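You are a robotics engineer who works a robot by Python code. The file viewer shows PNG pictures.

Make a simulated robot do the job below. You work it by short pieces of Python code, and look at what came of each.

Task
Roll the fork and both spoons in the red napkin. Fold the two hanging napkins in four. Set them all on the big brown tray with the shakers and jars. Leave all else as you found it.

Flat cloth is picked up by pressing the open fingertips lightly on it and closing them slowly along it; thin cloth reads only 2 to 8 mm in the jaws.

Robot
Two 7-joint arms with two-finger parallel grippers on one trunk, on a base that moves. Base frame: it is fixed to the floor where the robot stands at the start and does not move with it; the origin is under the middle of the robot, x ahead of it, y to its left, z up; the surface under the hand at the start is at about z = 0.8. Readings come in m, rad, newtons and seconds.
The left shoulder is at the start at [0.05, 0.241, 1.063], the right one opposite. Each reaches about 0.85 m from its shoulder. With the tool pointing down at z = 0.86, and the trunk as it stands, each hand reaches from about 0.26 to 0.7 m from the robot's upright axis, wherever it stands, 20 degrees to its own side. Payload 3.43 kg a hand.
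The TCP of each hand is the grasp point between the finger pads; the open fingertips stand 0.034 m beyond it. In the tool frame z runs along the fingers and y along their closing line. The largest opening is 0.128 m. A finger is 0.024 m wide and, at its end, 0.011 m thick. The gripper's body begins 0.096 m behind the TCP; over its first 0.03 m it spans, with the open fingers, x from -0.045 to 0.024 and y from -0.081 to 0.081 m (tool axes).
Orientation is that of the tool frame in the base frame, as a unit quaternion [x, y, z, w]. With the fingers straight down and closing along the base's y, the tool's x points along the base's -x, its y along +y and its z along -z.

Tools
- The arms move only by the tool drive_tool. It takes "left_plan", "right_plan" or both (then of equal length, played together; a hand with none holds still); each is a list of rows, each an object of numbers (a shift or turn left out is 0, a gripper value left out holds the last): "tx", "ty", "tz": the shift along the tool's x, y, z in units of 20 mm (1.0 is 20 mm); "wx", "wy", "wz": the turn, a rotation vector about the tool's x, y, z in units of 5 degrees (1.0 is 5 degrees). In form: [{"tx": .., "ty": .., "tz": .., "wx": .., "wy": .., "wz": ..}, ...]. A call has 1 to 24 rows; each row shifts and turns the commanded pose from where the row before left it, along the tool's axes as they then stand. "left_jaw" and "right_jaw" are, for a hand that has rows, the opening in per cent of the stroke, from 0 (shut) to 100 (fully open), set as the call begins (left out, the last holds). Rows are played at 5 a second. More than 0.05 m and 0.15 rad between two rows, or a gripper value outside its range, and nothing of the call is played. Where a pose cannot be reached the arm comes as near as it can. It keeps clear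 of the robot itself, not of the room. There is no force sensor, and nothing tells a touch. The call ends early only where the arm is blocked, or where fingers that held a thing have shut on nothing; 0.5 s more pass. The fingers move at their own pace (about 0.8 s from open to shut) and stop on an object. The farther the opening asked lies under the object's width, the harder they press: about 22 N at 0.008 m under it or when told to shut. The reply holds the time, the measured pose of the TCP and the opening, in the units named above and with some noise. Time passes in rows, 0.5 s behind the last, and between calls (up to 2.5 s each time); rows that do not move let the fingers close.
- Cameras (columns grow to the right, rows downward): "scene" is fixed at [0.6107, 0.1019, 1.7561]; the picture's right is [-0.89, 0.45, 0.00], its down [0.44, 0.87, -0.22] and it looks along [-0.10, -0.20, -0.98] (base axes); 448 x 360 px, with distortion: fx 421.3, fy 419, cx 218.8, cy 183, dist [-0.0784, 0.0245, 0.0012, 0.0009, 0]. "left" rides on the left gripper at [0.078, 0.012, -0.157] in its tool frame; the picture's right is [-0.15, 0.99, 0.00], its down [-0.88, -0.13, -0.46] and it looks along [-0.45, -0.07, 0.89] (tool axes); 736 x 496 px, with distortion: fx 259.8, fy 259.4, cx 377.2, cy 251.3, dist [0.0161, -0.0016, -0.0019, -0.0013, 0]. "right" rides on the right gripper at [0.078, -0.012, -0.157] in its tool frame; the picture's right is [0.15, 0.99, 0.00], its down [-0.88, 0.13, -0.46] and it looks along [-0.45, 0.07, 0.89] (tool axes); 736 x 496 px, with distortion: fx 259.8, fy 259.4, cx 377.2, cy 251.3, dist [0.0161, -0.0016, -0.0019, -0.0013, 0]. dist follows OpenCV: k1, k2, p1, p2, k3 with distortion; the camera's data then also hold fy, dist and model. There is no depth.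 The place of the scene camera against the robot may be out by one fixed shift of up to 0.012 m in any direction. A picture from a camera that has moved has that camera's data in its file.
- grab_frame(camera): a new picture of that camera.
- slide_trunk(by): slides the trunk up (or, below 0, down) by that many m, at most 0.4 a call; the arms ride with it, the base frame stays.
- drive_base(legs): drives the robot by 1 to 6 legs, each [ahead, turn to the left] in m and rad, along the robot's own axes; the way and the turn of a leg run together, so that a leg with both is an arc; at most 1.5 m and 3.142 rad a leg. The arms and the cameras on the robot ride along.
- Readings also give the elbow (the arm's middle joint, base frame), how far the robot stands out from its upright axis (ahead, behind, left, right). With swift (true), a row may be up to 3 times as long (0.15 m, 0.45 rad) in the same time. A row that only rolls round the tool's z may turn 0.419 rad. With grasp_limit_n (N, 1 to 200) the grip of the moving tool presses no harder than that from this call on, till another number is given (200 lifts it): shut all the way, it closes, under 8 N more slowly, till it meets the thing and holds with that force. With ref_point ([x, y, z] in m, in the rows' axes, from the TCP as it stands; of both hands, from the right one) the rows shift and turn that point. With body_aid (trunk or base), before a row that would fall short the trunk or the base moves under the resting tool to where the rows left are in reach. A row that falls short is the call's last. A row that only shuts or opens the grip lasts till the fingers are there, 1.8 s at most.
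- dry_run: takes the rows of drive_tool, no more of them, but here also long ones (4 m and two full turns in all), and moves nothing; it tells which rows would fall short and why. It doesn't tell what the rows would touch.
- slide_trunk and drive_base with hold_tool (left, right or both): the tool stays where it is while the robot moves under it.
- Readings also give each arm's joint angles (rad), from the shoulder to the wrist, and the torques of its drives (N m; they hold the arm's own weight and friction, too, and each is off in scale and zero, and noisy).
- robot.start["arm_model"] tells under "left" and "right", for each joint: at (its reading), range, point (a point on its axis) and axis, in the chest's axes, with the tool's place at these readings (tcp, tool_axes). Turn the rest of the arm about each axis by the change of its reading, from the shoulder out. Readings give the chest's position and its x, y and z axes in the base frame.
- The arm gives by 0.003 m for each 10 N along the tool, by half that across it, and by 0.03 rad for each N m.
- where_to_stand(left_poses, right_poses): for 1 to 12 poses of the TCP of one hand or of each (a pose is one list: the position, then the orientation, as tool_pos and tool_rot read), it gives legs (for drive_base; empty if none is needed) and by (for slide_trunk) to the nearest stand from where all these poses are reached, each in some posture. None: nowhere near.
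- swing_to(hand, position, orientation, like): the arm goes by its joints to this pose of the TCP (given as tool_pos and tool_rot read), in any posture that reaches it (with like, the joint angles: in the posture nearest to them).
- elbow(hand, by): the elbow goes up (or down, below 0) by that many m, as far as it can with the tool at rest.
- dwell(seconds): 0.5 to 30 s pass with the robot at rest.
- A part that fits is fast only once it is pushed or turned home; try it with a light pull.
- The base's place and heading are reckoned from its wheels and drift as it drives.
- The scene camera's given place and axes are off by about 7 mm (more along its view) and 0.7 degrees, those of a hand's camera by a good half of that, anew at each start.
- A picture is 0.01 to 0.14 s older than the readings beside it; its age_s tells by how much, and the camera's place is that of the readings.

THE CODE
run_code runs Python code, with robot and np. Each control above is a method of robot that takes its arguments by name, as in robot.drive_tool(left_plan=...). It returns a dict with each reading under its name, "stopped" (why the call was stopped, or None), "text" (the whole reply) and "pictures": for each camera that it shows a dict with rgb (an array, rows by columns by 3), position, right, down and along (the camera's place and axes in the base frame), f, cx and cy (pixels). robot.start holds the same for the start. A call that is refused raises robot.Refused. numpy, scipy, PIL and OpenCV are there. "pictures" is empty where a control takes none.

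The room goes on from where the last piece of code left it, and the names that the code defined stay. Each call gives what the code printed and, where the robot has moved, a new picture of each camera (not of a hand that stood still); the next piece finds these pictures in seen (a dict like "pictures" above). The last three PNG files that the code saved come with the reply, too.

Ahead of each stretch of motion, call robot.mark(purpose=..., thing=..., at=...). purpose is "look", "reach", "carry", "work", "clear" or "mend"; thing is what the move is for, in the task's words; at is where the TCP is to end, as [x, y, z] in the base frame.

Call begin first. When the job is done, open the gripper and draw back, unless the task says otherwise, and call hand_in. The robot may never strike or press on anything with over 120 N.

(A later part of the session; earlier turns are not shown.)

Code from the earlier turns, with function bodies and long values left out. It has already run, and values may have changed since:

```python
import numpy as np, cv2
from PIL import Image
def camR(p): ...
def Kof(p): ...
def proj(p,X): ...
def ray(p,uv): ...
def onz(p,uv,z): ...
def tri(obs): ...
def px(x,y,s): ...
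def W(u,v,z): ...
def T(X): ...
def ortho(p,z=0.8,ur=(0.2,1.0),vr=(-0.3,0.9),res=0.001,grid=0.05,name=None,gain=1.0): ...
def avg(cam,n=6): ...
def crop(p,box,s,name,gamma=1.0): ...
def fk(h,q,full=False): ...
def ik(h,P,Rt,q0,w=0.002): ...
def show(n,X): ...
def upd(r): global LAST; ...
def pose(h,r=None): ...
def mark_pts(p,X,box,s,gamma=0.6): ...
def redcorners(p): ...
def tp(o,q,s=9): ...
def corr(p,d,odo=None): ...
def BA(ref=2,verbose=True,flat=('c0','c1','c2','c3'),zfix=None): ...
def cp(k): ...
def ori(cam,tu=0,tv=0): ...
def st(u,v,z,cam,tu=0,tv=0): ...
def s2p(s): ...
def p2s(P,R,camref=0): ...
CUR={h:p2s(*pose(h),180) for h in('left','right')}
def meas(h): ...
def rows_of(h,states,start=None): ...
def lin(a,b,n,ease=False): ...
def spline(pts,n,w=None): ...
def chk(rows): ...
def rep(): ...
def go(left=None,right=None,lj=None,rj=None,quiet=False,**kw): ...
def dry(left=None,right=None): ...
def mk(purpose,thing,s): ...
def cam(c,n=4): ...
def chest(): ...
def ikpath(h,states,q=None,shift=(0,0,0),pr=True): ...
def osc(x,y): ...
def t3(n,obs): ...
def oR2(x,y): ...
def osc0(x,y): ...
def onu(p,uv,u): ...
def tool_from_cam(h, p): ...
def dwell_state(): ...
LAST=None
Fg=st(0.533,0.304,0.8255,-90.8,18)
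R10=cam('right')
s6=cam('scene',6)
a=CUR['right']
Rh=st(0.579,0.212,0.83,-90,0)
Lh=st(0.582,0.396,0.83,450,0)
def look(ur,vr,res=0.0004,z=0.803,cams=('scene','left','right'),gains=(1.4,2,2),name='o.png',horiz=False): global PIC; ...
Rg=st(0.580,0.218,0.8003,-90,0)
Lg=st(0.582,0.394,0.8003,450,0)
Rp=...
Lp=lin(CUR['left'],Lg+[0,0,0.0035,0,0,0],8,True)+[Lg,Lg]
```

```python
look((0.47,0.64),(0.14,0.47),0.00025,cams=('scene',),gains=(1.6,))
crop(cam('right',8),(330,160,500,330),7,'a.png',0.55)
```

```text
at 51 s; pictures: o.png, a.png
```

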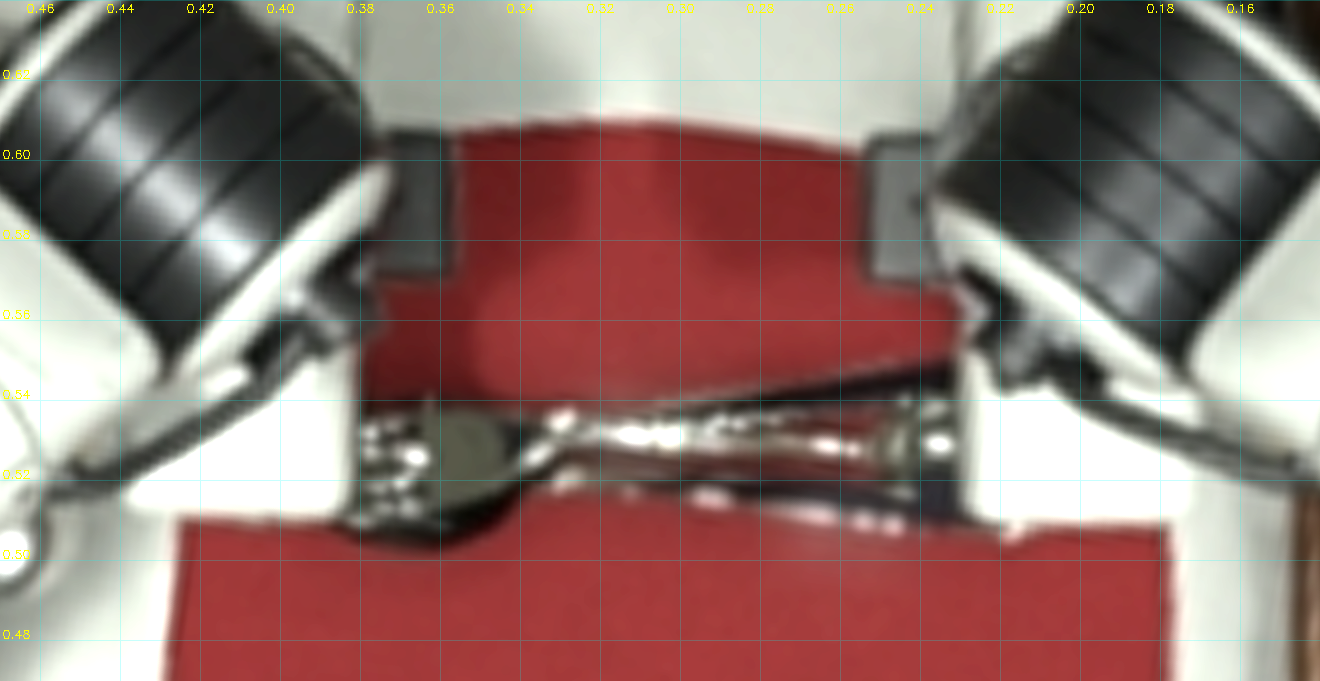

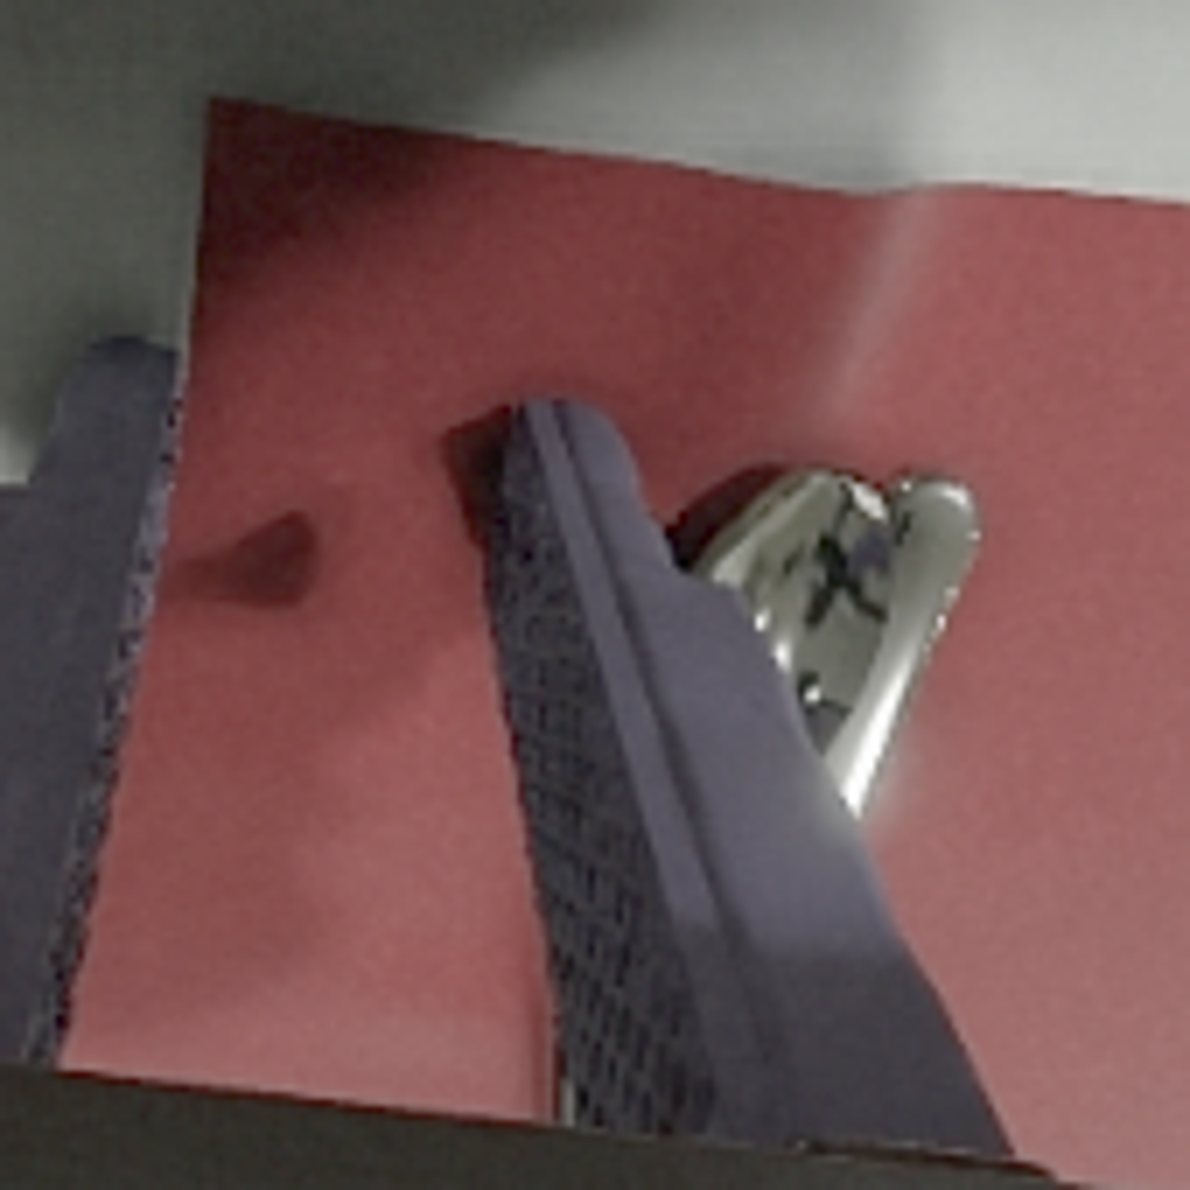

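```python
mk('work','red napkin',CUR['right'])
t0=LAST['time_s']
go(left=[CUR['left']]*5,right=[CUR['right']]*5,lj=0,rj=0,grasp_limit_n=7.5)
print(LAST['time_s']-t0)
def hands(name='a.png',box=(270,130,500,330),s=3,g=0.55):
    ims=[]
    for c in('left','right'):
        p=cam(c,4);a=(255*(p['rgb']/255.)**g).astype(np.uint8);im=Image.fromarray(a).crop(box);ims.append(np.array(im.resize((im.width*s,im.height*s),Image.BICUBIC)))
    Image.fromarray(np.hstack(ims)).save(name)
hands()
```

```text
left at [0.5818 0.3935 0.8019] [449.7  -0.1   0.1] err mm [-0.2 -0.5  1.6] [-0.3 -0.1  0.1] w 0.0022 q [1.97, 0.386, -2.203, 1.368, -1.082, 1.222, 2.314]
right at [0.5801 0.218  0.8031] [-90.3  -0.    0.2] err mm [ 0.1 -0.   2.8] [-0.3 -0.   0.2] w 0.0 q [1.969, 0.012, -2.238, 1.166, -0.897, 1.192, 2.484]
3.3999999999999986
at 54 s; pictures: scene, right, left, a.png
```

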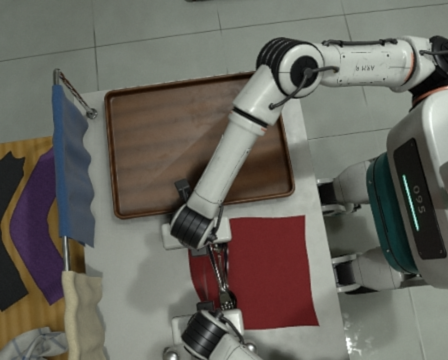

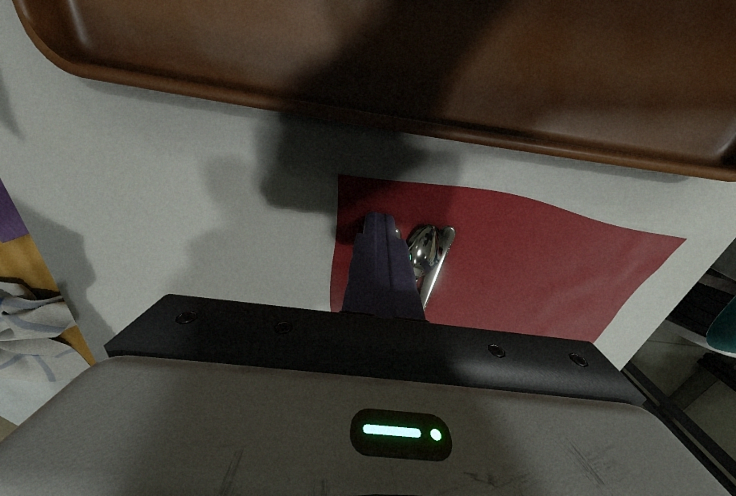

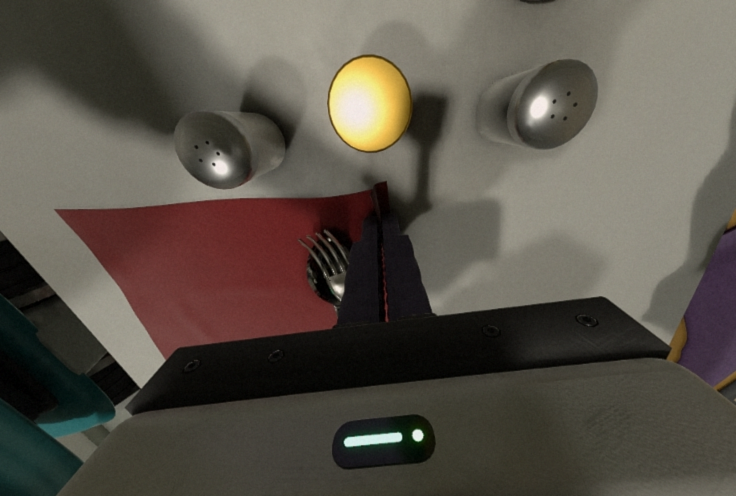

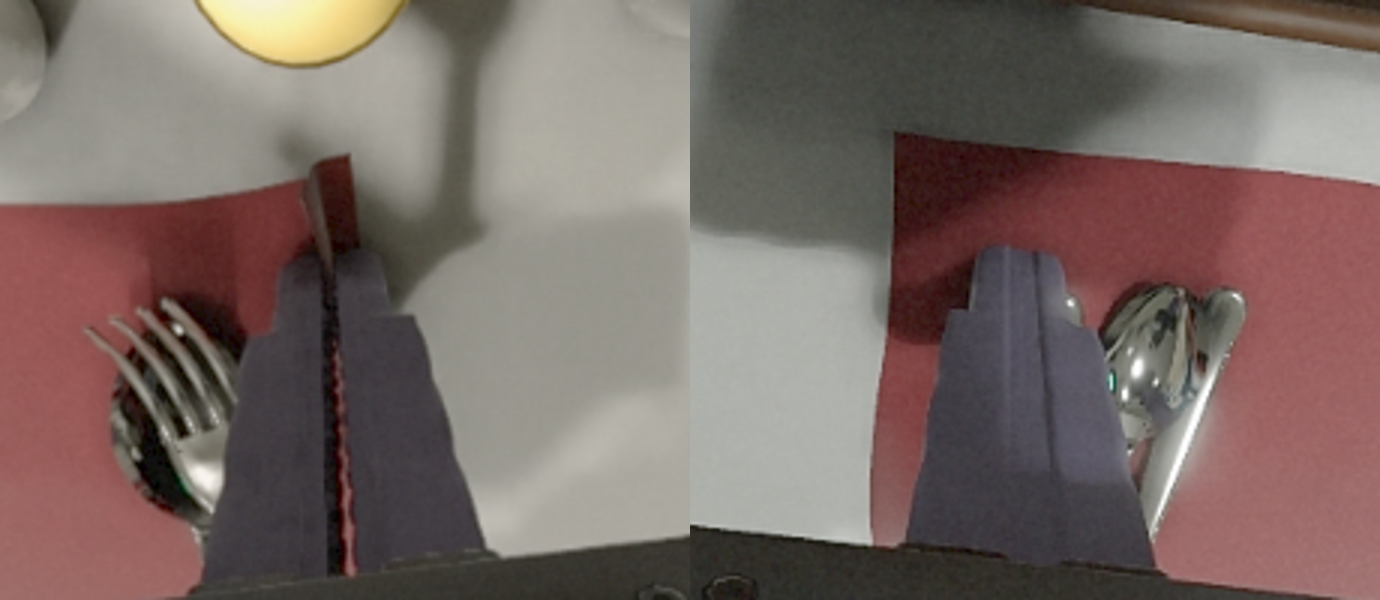

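```python
look((0.49,0.66),(0.14,0.47),0.00035)
```

```text
at 54 s; pictures: o.png
```

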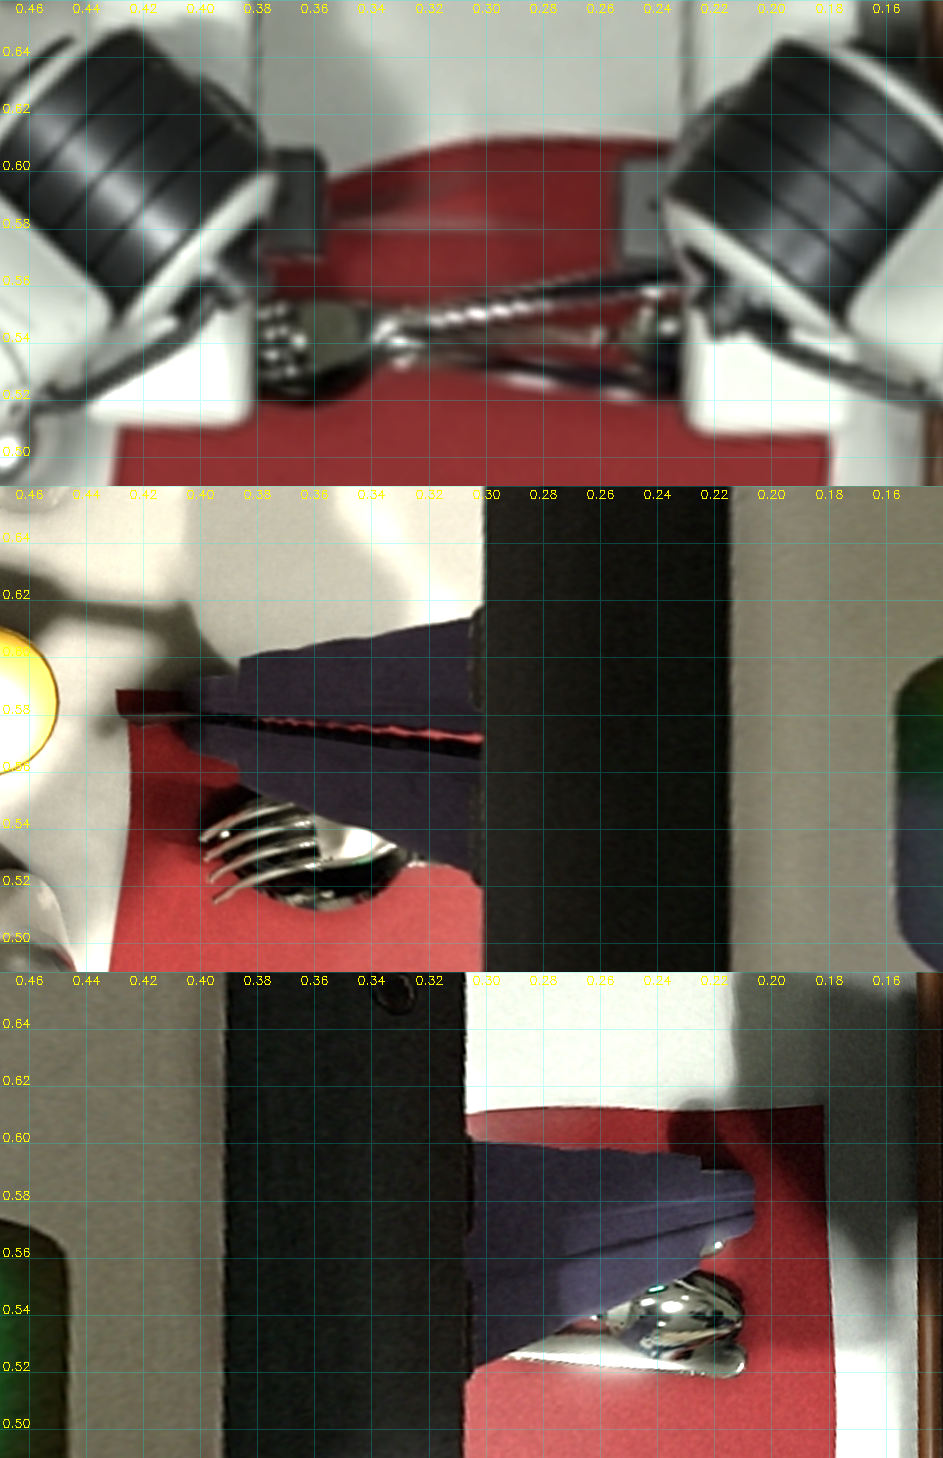

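```python
Rg=st(0.590,0.202,0.8003,-90,0)
mk('mend','red napkin',Rg)
a=CUR['right']
go(right=[a+[0.001,0,0.008,0,0,0],st(0.586,0.210,0.814,-90),st(0.590,0.203,0.815,-90)],quiet=True)
go(right=[st(0.590,0.202,0.814,-90),st(0.590,0.202,0.811,-90),st(0.590,0.202,0.806,-90),st(0.590,0.202,0.802,-90),Rg],rj=32)
go(right=lin(Rg,Rg+[-0.008,0,0,0,0,0],6)+[Rg+[-0.008,0,0,0,0,0]]*2,rj=0,grasp_limit_n=7.5)
hands()
```

```text
left at [0.5818 0.3934 0.8019] [449.7  -0.2  -0. ] err mm [-0.2 -0.6  1.6] [-0.3 -0.2 -0. ] w 0.0022 q [1.972, 0.386, -2.203, 1.368, -1.082, 1.222, 2.314]
right at [0.5901 0.2017 0.8019] [-90.3   0.1   0.1] err mm [ 0.1 -0.3  1.6] [-0.3  0.1  0.1] w 0.032 q [1.96, 0.042, -2.243, 1.152, -0.906, 1.199, 2.447]
left at [0.5818 0.3935 0.8019] [449.7  -0.1   0.1] err mm [-0.2 -0.5  1.6] [-0.3 -0.1  0.1] w 0.0022 q [1.972, 0.386, -2.203, 1.368, -1.082, 1.222, 2.314]
right at [0.5826 0.2014 0.8019] [-90.3   0.2   0. ] err mm [ 0.6 -0.6  1.6] [-0.3  0.2  0. ] w 0.0073 q [1.976, 0.052, -2.246, 1.201, -0.911, 1.182, 2.475]
at 59 s; pictures: scene, right, a.png
```

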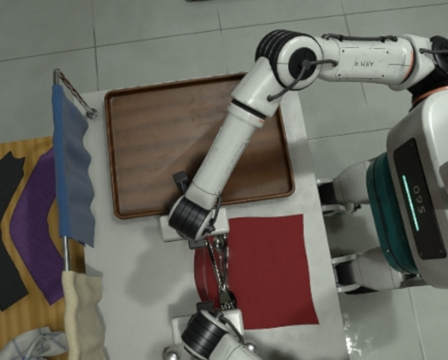

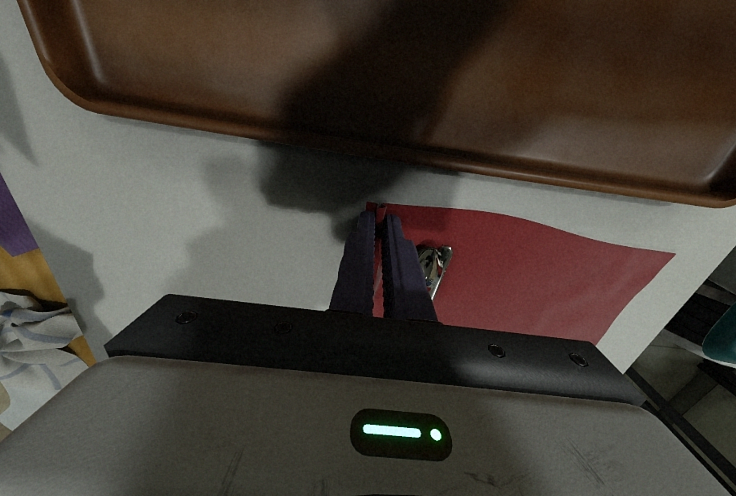

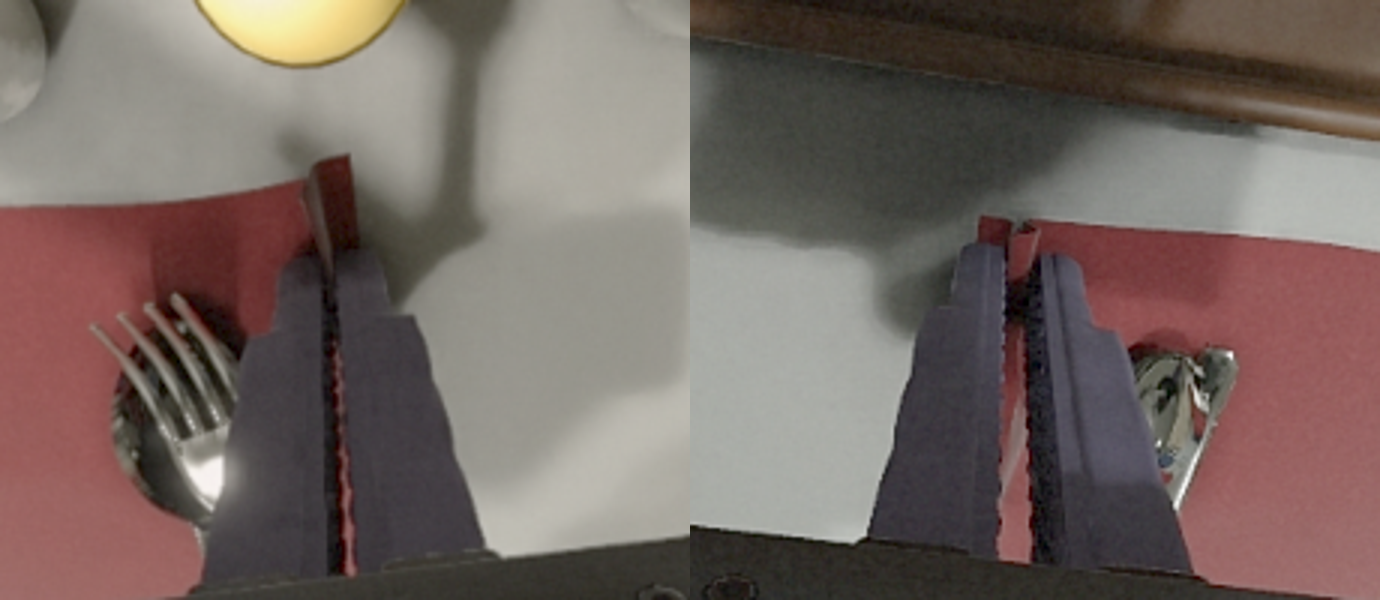

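```python
def two(pts,vl,vr,n,w=None,tvl=0,tvr=0):
    Lp=spline([CUR['left']]+[st(u,vl,z,450,tu,tvl) for u,z,tu in pts],n,w)
    Rp=spline([CUR['right']]+[st(u,vr,z,-90,tu,tvr) for u,z,tu in pts],n,w)
    return Lp,Rp
a,b=CUR['left'],CUR['right']
Lp,Rp=two([(0.579,0.820,0),(0.567,0.839,1),(0.548,0.851,3),(0.522,0.852,5)],0.394,0.202,10,w=[1,1,1,1.1])
mk('work','red napkin',Rp[-1])
go(left=[a]*2+Lp,right=[b]*2+Rp,lj=0,rj=0,grasp_limit_n=200)
hands();look((0.42,0.62),(0.14,0.47),0.0003,cams=('scene',),gains=(1.6,),z=0.81)
```

```text
left at [0.5219 0.3945 0.8519] [450.    4.7  -0.1] err mm [-0.1  0.5 -0.1] [-0.  -0.3 -0.1] w 0.002 q [2.19, 0.534, -2.206, 1.761, -1.15, 1.18, 2.534]
right at [0.5223 0.2013 0.8516] [-90.    5.    0.1] err mm [ 0.3 -0.7 -0.4] [-0.  -0.   0.1] w 0.0073 q [2.217, 0.138, -2.227, 1.593, -0.948, 1.082, 2.705]
at 62 s; pictures: scene, right, left, a.png, o.png
```

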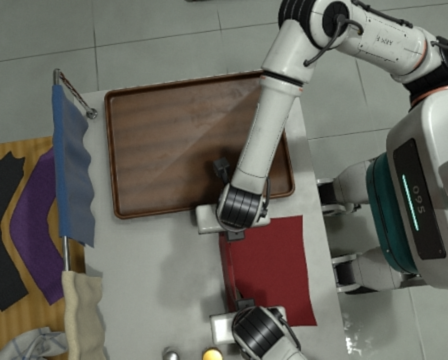

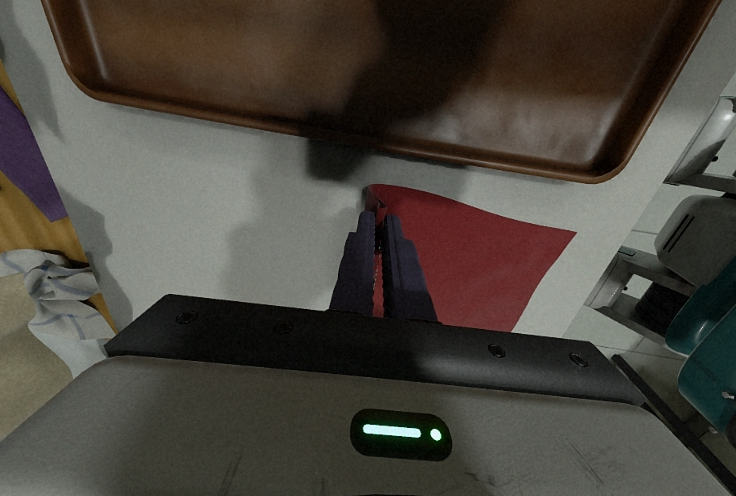

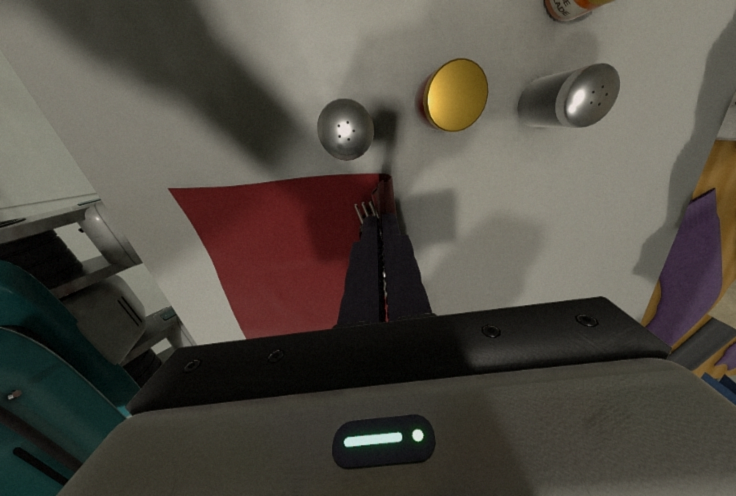

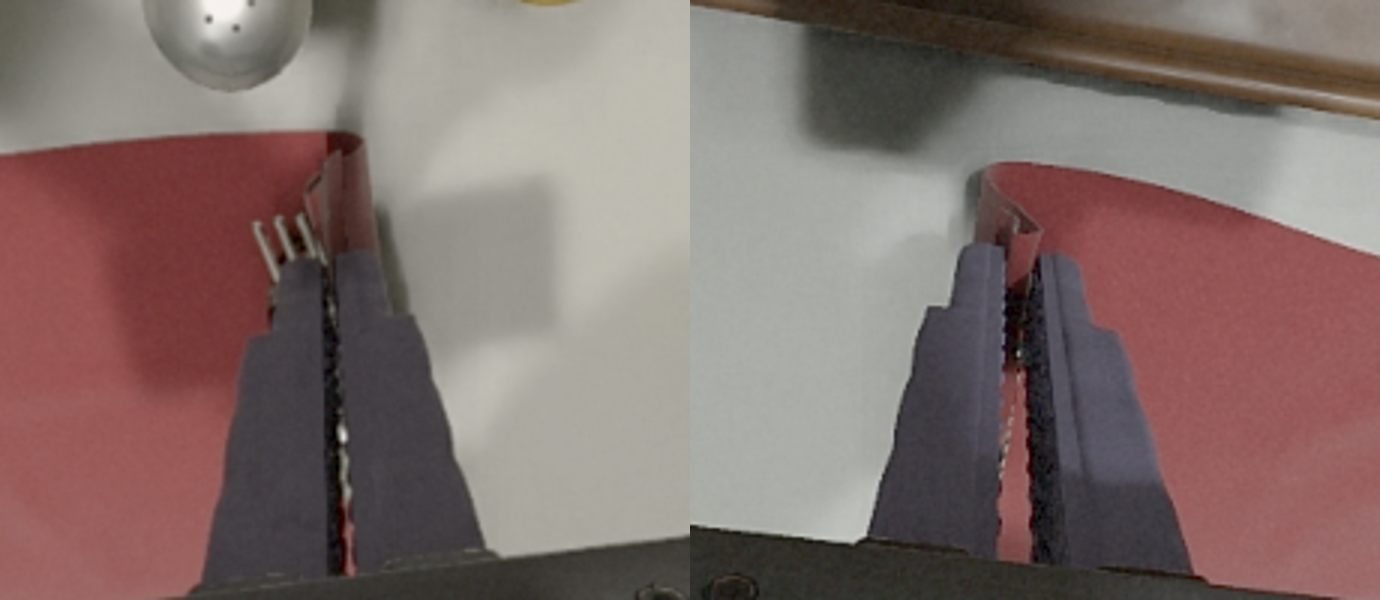

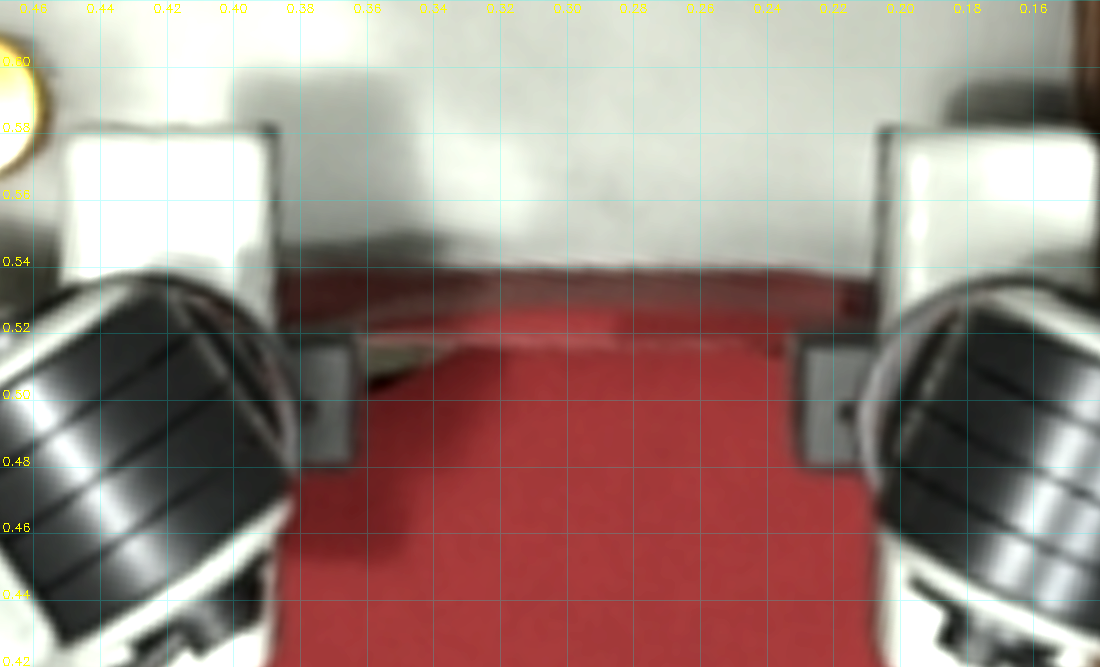

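```python
Lp,Rp=two([(0.503,0.846,7),(0.487,0.834,9),(0.477,0.818,10),(0.475,0.811,10)],0.394,0.202,9,w=[1,1,1,0.7])
dry(left=Lp,right=Rp)
mk('work','red napkin',Rp[-1])
go(left=Lp,right=Rp)
hands()
```

```text
every row is in reach
left at [0.4751 0.3941 0.8109] [450.1  10.    0. ] err mm [ 0.1  0.1 -0.1] [0.1 0.  0. ] w 0.002 q [2.222, 0.593, -2.288, 2.072, -1.396, 1.014, 2.826]
right at [0.4755 0.2017 0.8113] [-90.1   9.7  -0.1] err mm [ 0.5 -0.3  0.3] [-0.1 -0.3 -0.1] w 0.0073 q [2.307, 0.077, -2.32, 1.876, -1.079, 0.829, 2.979]
at 64 s; pictures: scene, right, left, a.png
```

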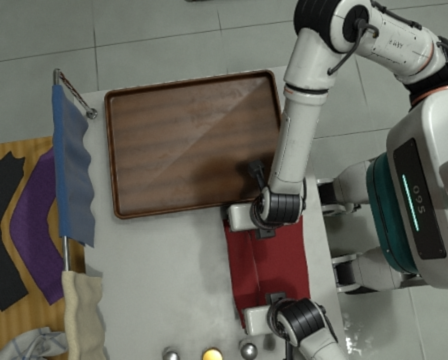

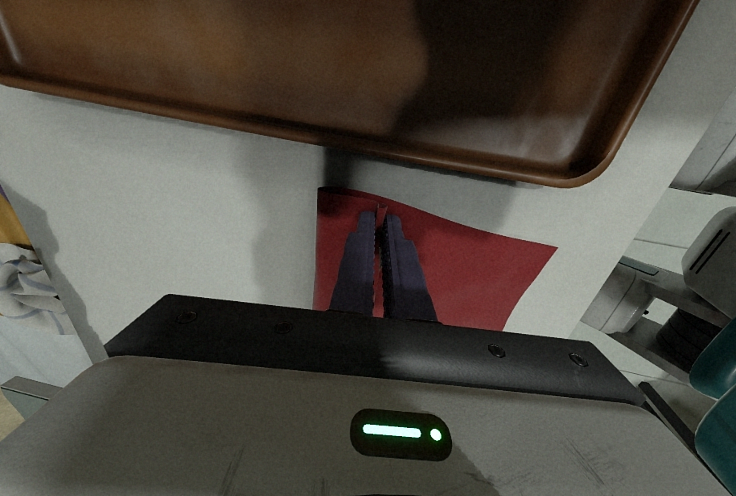

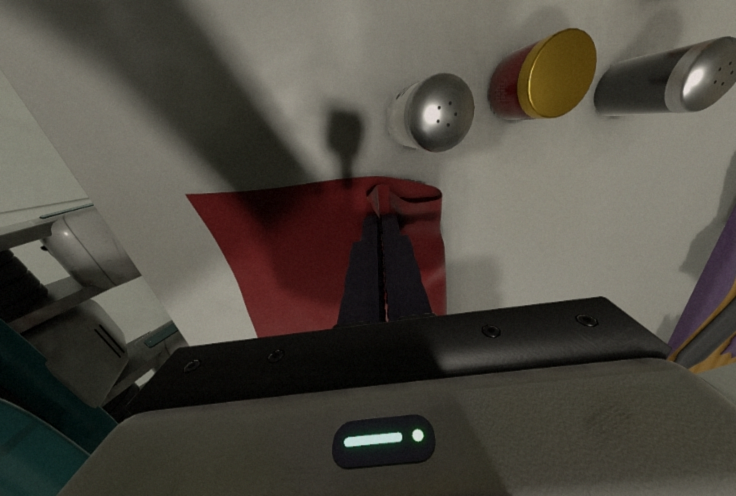

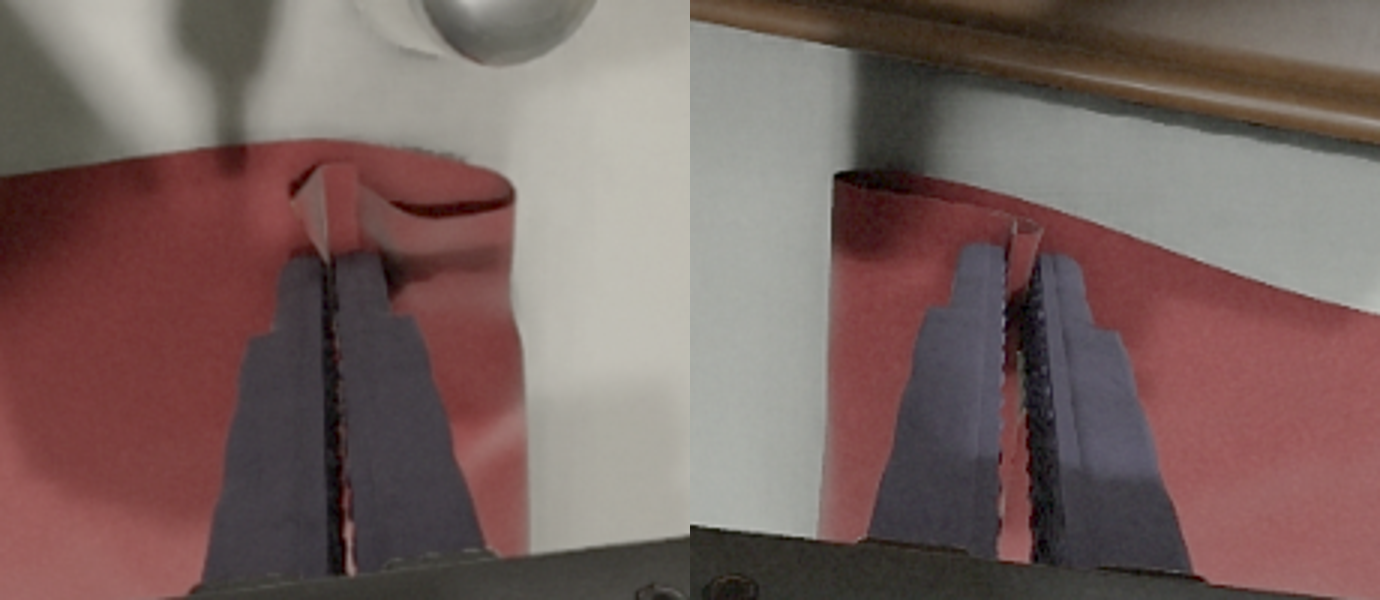

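```python
look((0.30,0.56),(0.14,0.47),0.00055,z=0.802,horiz=True)
a,b=CUR['left'],CUR['right']
d=np.array([-0.008,0,0.003,0,-3,0])
mk('clear','red napkin',b+[-0.03,0,0.04,0,0,0])
go(left=lin(a,a+d,3),right=lin(b,b+d,3),lj=22,rj=26,quiet=True)
Lp=spline([CUR['left'],st(0.460,0.396,0.835,450,5),st(0.42,0.40,0.85,450,1),st(0.372,0.404,0.835,450,-2)],10,w=[3,3,4])
Rp=spline([CUR['right'],st(0.460,0.203,0.835,-90,5),st(0.42,0.208,0.85,-90,1),st(0.368,0.214,0.835,-90,-2)],10,w=[3,3,4])
dry(left=Lp,right=Rp)
mk('reach','red napkin',Rp[-1])
go(left=Lp,right=Rp,lj=30,rj=30)
look((0.30,0.56),(0.14,0.47),0.00055,z=0.802,horiz=True,name='a.png')
```

```text
every row is in reach
left at [0.372  0.4042 0.835 ] [449.9  -1.8   0.3] err mm [0.  0.2 0. ] [-0.1  0.2  0.3] w 0.03 q [2.309, 0.71, -2.229, 2.25, -1.173, 1.171, 2.806]
right at [0.3681 0.2135 0.8351] [-90.1  -1.9   0.1] err mm [ 0.1 -0.5  0.1] [-0.1  0.1  0.1] w 0.0304 q [2.358, 0.119, -2.168, 2.014, -0.864, 0.934, 2.997]
at 67 s; pictures: scene, right, left, o.png, a.png
```

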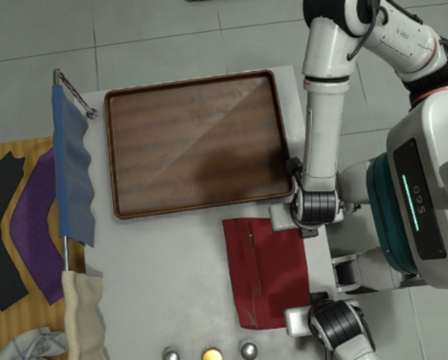

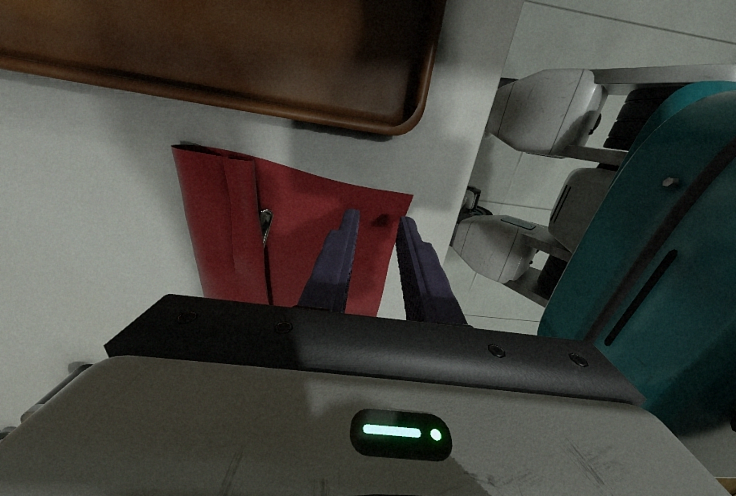

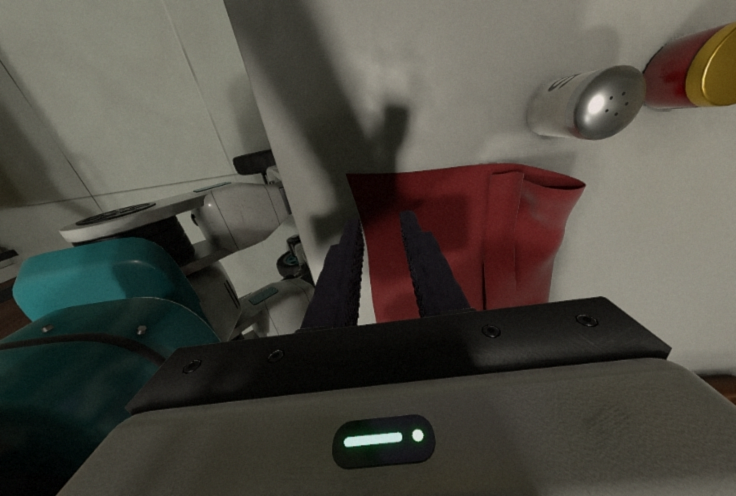

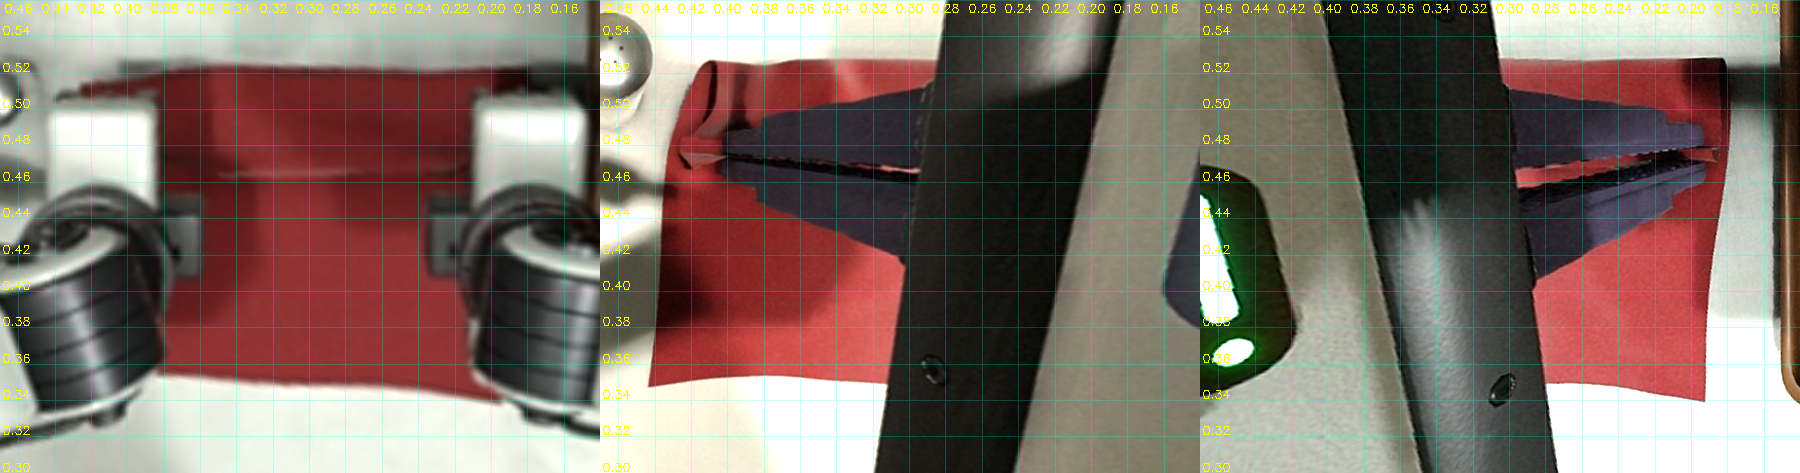

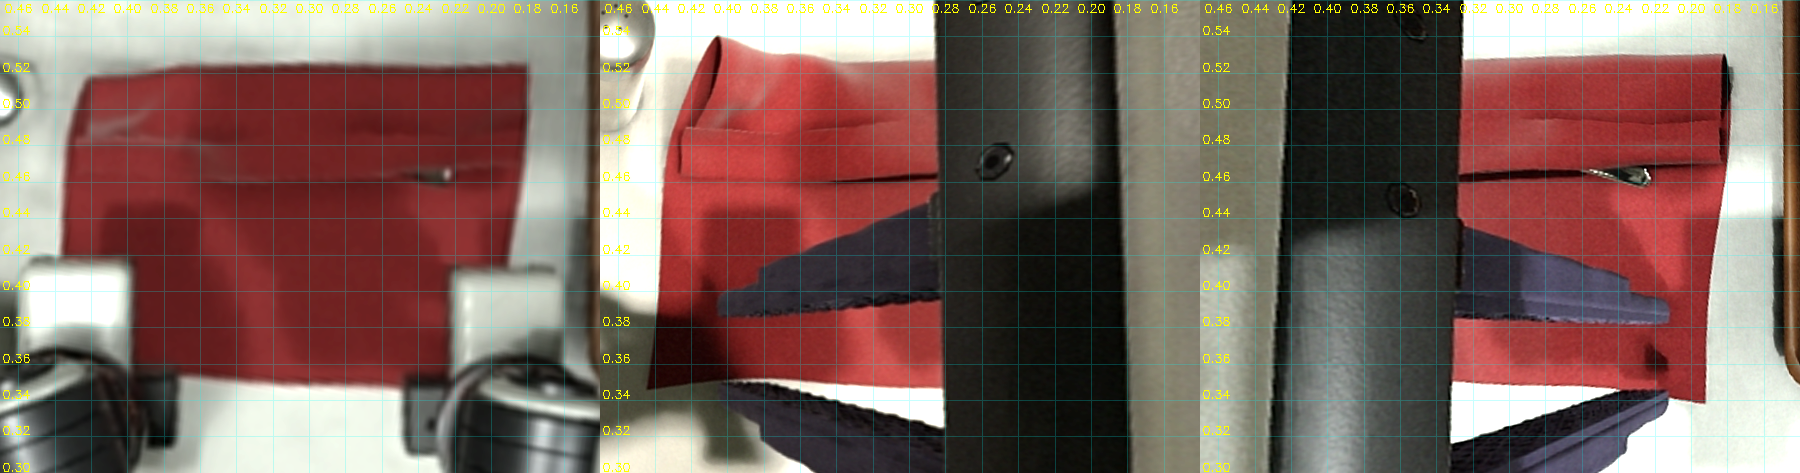

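```python
Lg=st(0.371,0.410,0.8003,450,0);Rg=st(0.365,0.220,0.8003,-90,0)
Lp=lin(CUR['left'],Lg+[0,0,0.006,0,0,0],4,True)+[Lg+[0,0,0.002,0,0,0],Lg];Rp=lin(CUR['right'],Rg+[0,0,0.006,0,0,0],4,True)+[Rg+[0,0,0.002,0,0,0],Rg]
d=np.array([0.013,0,0,0,0,0])
dry(left=Lp+[Lg+d],right=Rp+[Rg+d])
mk('reach','red napkin',Rg)
go(left=Lp,right=Rp)
if max(abs(meas(h)[4]) for h in('left','right'))<0.8 and all(meas(h)[2]<0.8027 for h in('left','right')):
    mk('work','red napkin',Rg+d)
    go(left=[Lg]+lin(Lg,Lg+d,5),right=[Rg]+lin(Rg,Rg+d,5),lj=0,rj=0,grasp_limit_n=7.5)
hands()
```

```text
every row is in reach
left at [0.3708 0.4102 0.8016] [449.7   0.1   0.1] err mm [-0.2  0.2  1.3] [-0.3  0.1  0.1] w 0.03 q [2.271, 0.709, -2.309, 2.299, -1.307, 1.073, 2.868]
right at [0.3658 0.2199 0.8017] [-90.   -0.1   0.3] err mm [ 0.8 -0.1  1.4] [-0.  -0.1  0.3] w 0.0304 q [2.393, -0.009, -2.271, 2.042, -0.848, 0.75, 3.011]
left at [0.3831 0.4103 0.8017] [449.9   0.1  -0.1] err mm [-0.9  0.3  1.4] [-0.1  0.1 -0.1] w 0.0022 q [2.255, 0.705, -2.302, 2.255, -1.299, 1.08, 2.833]
right at [0.3779 0.22   0.8016] [-90.    0.1  -0.1] err mm [-0.1  0.   1.3] [-0.   0.1 -0.1] w 0.0022 q [2.375, -0.009, -2.281, 2.002, -0.846, 0.775, 2.979]
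at 73 s; pictures: scene, right, left, a.png
```

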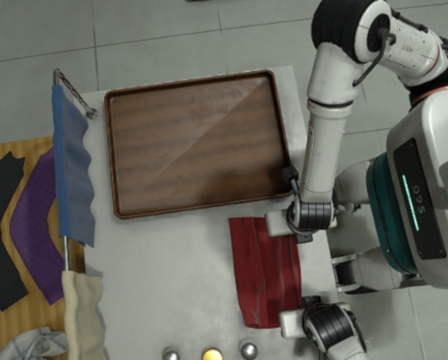

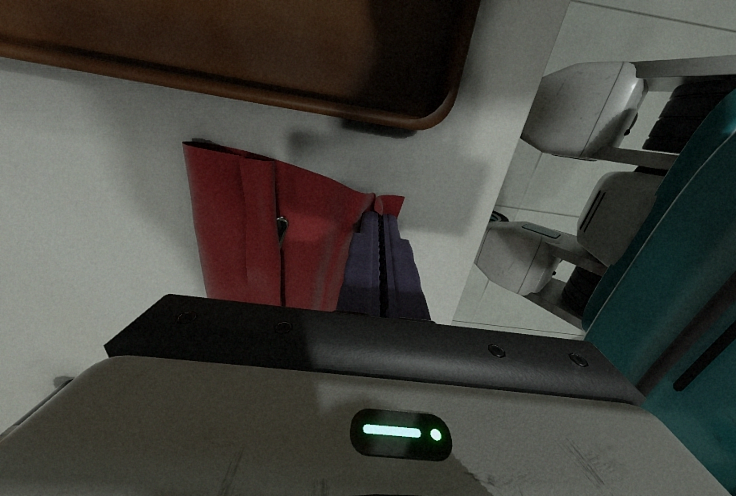

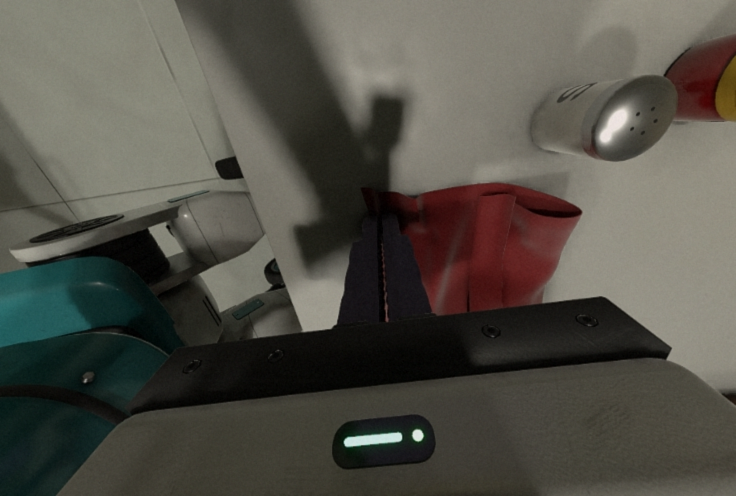

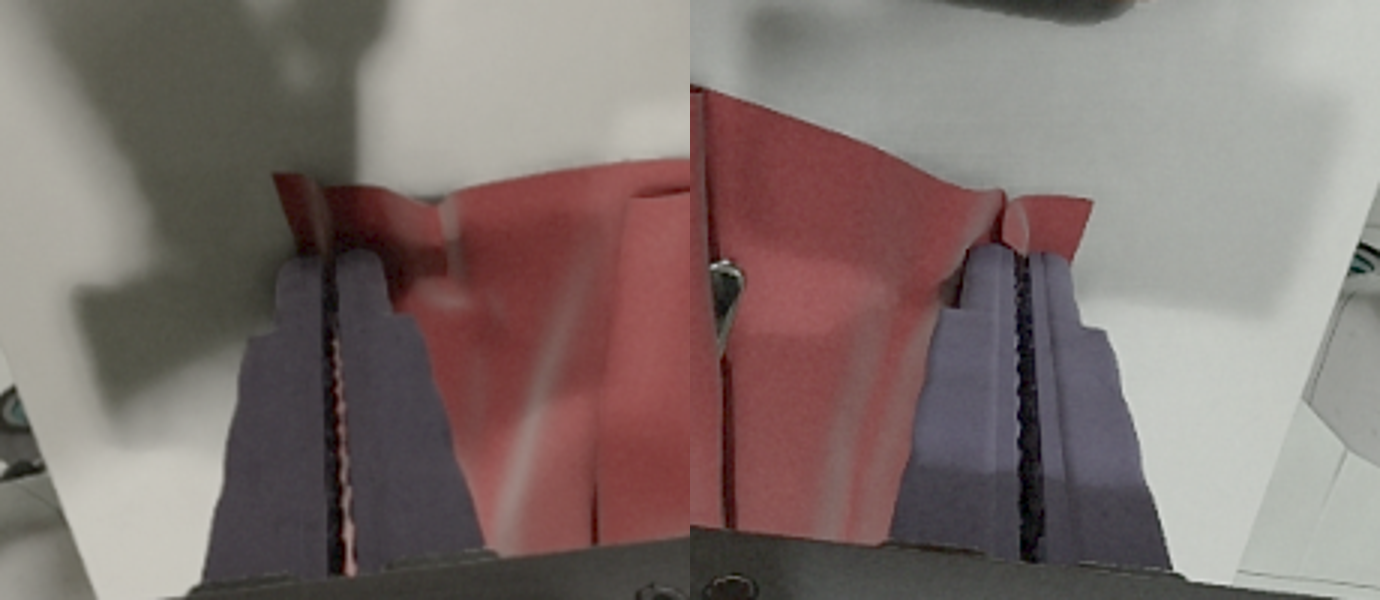

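```python
look((0.33,0.56),(0.14,0.47),0.00055,z=0.803,horiz=True,name='a.png')
a,b=CUR['left'],CUR['right']
Lp=spline([a,st(0.392,0.408,0.825,450),st(0.425,0.404,0.862,450),st(0.472,0.398,0.898,450),st(0.50,0.395,0.897,450)],14,w=[2.5,3,4,3])
Rp=spline([b,st(0.388,0.218,0.825,-90),st(0.422,0.215,0.862,-90),st(0.470,0.209,0.898,-90),st(0.50,0.206,0.897,-90)],14,w=[2.5,3,4,3])
mk('work','red napkin',Rp[-1])
go(left=Lp,right=Rp,lj=0,rj=0,grasp_limit_n=200)
hands('b.png')
```

```text
left at [0.4996 0.3951 0.8972] [449.9   0.   -0.2] err mm [-0.4  0.1  0.2] [-0.1  0.  -0.2] w 0.0018 q [2.251, 0.546, -2.15, 1.723, -1.019, 1.335, 2.478]
right at [0.5003 0.2052 0.8971] [-90.    0.1  -0.2] err mm [ 0.3 -0.8  0.1] [-0.   0.1 -0.2] w 0.0018 q [2.314, 0.113, -2.232, 1.536, -0.744, 1.197, 2.595]
at 76 s; pictures: scene, right, left, a.png, b.png
```

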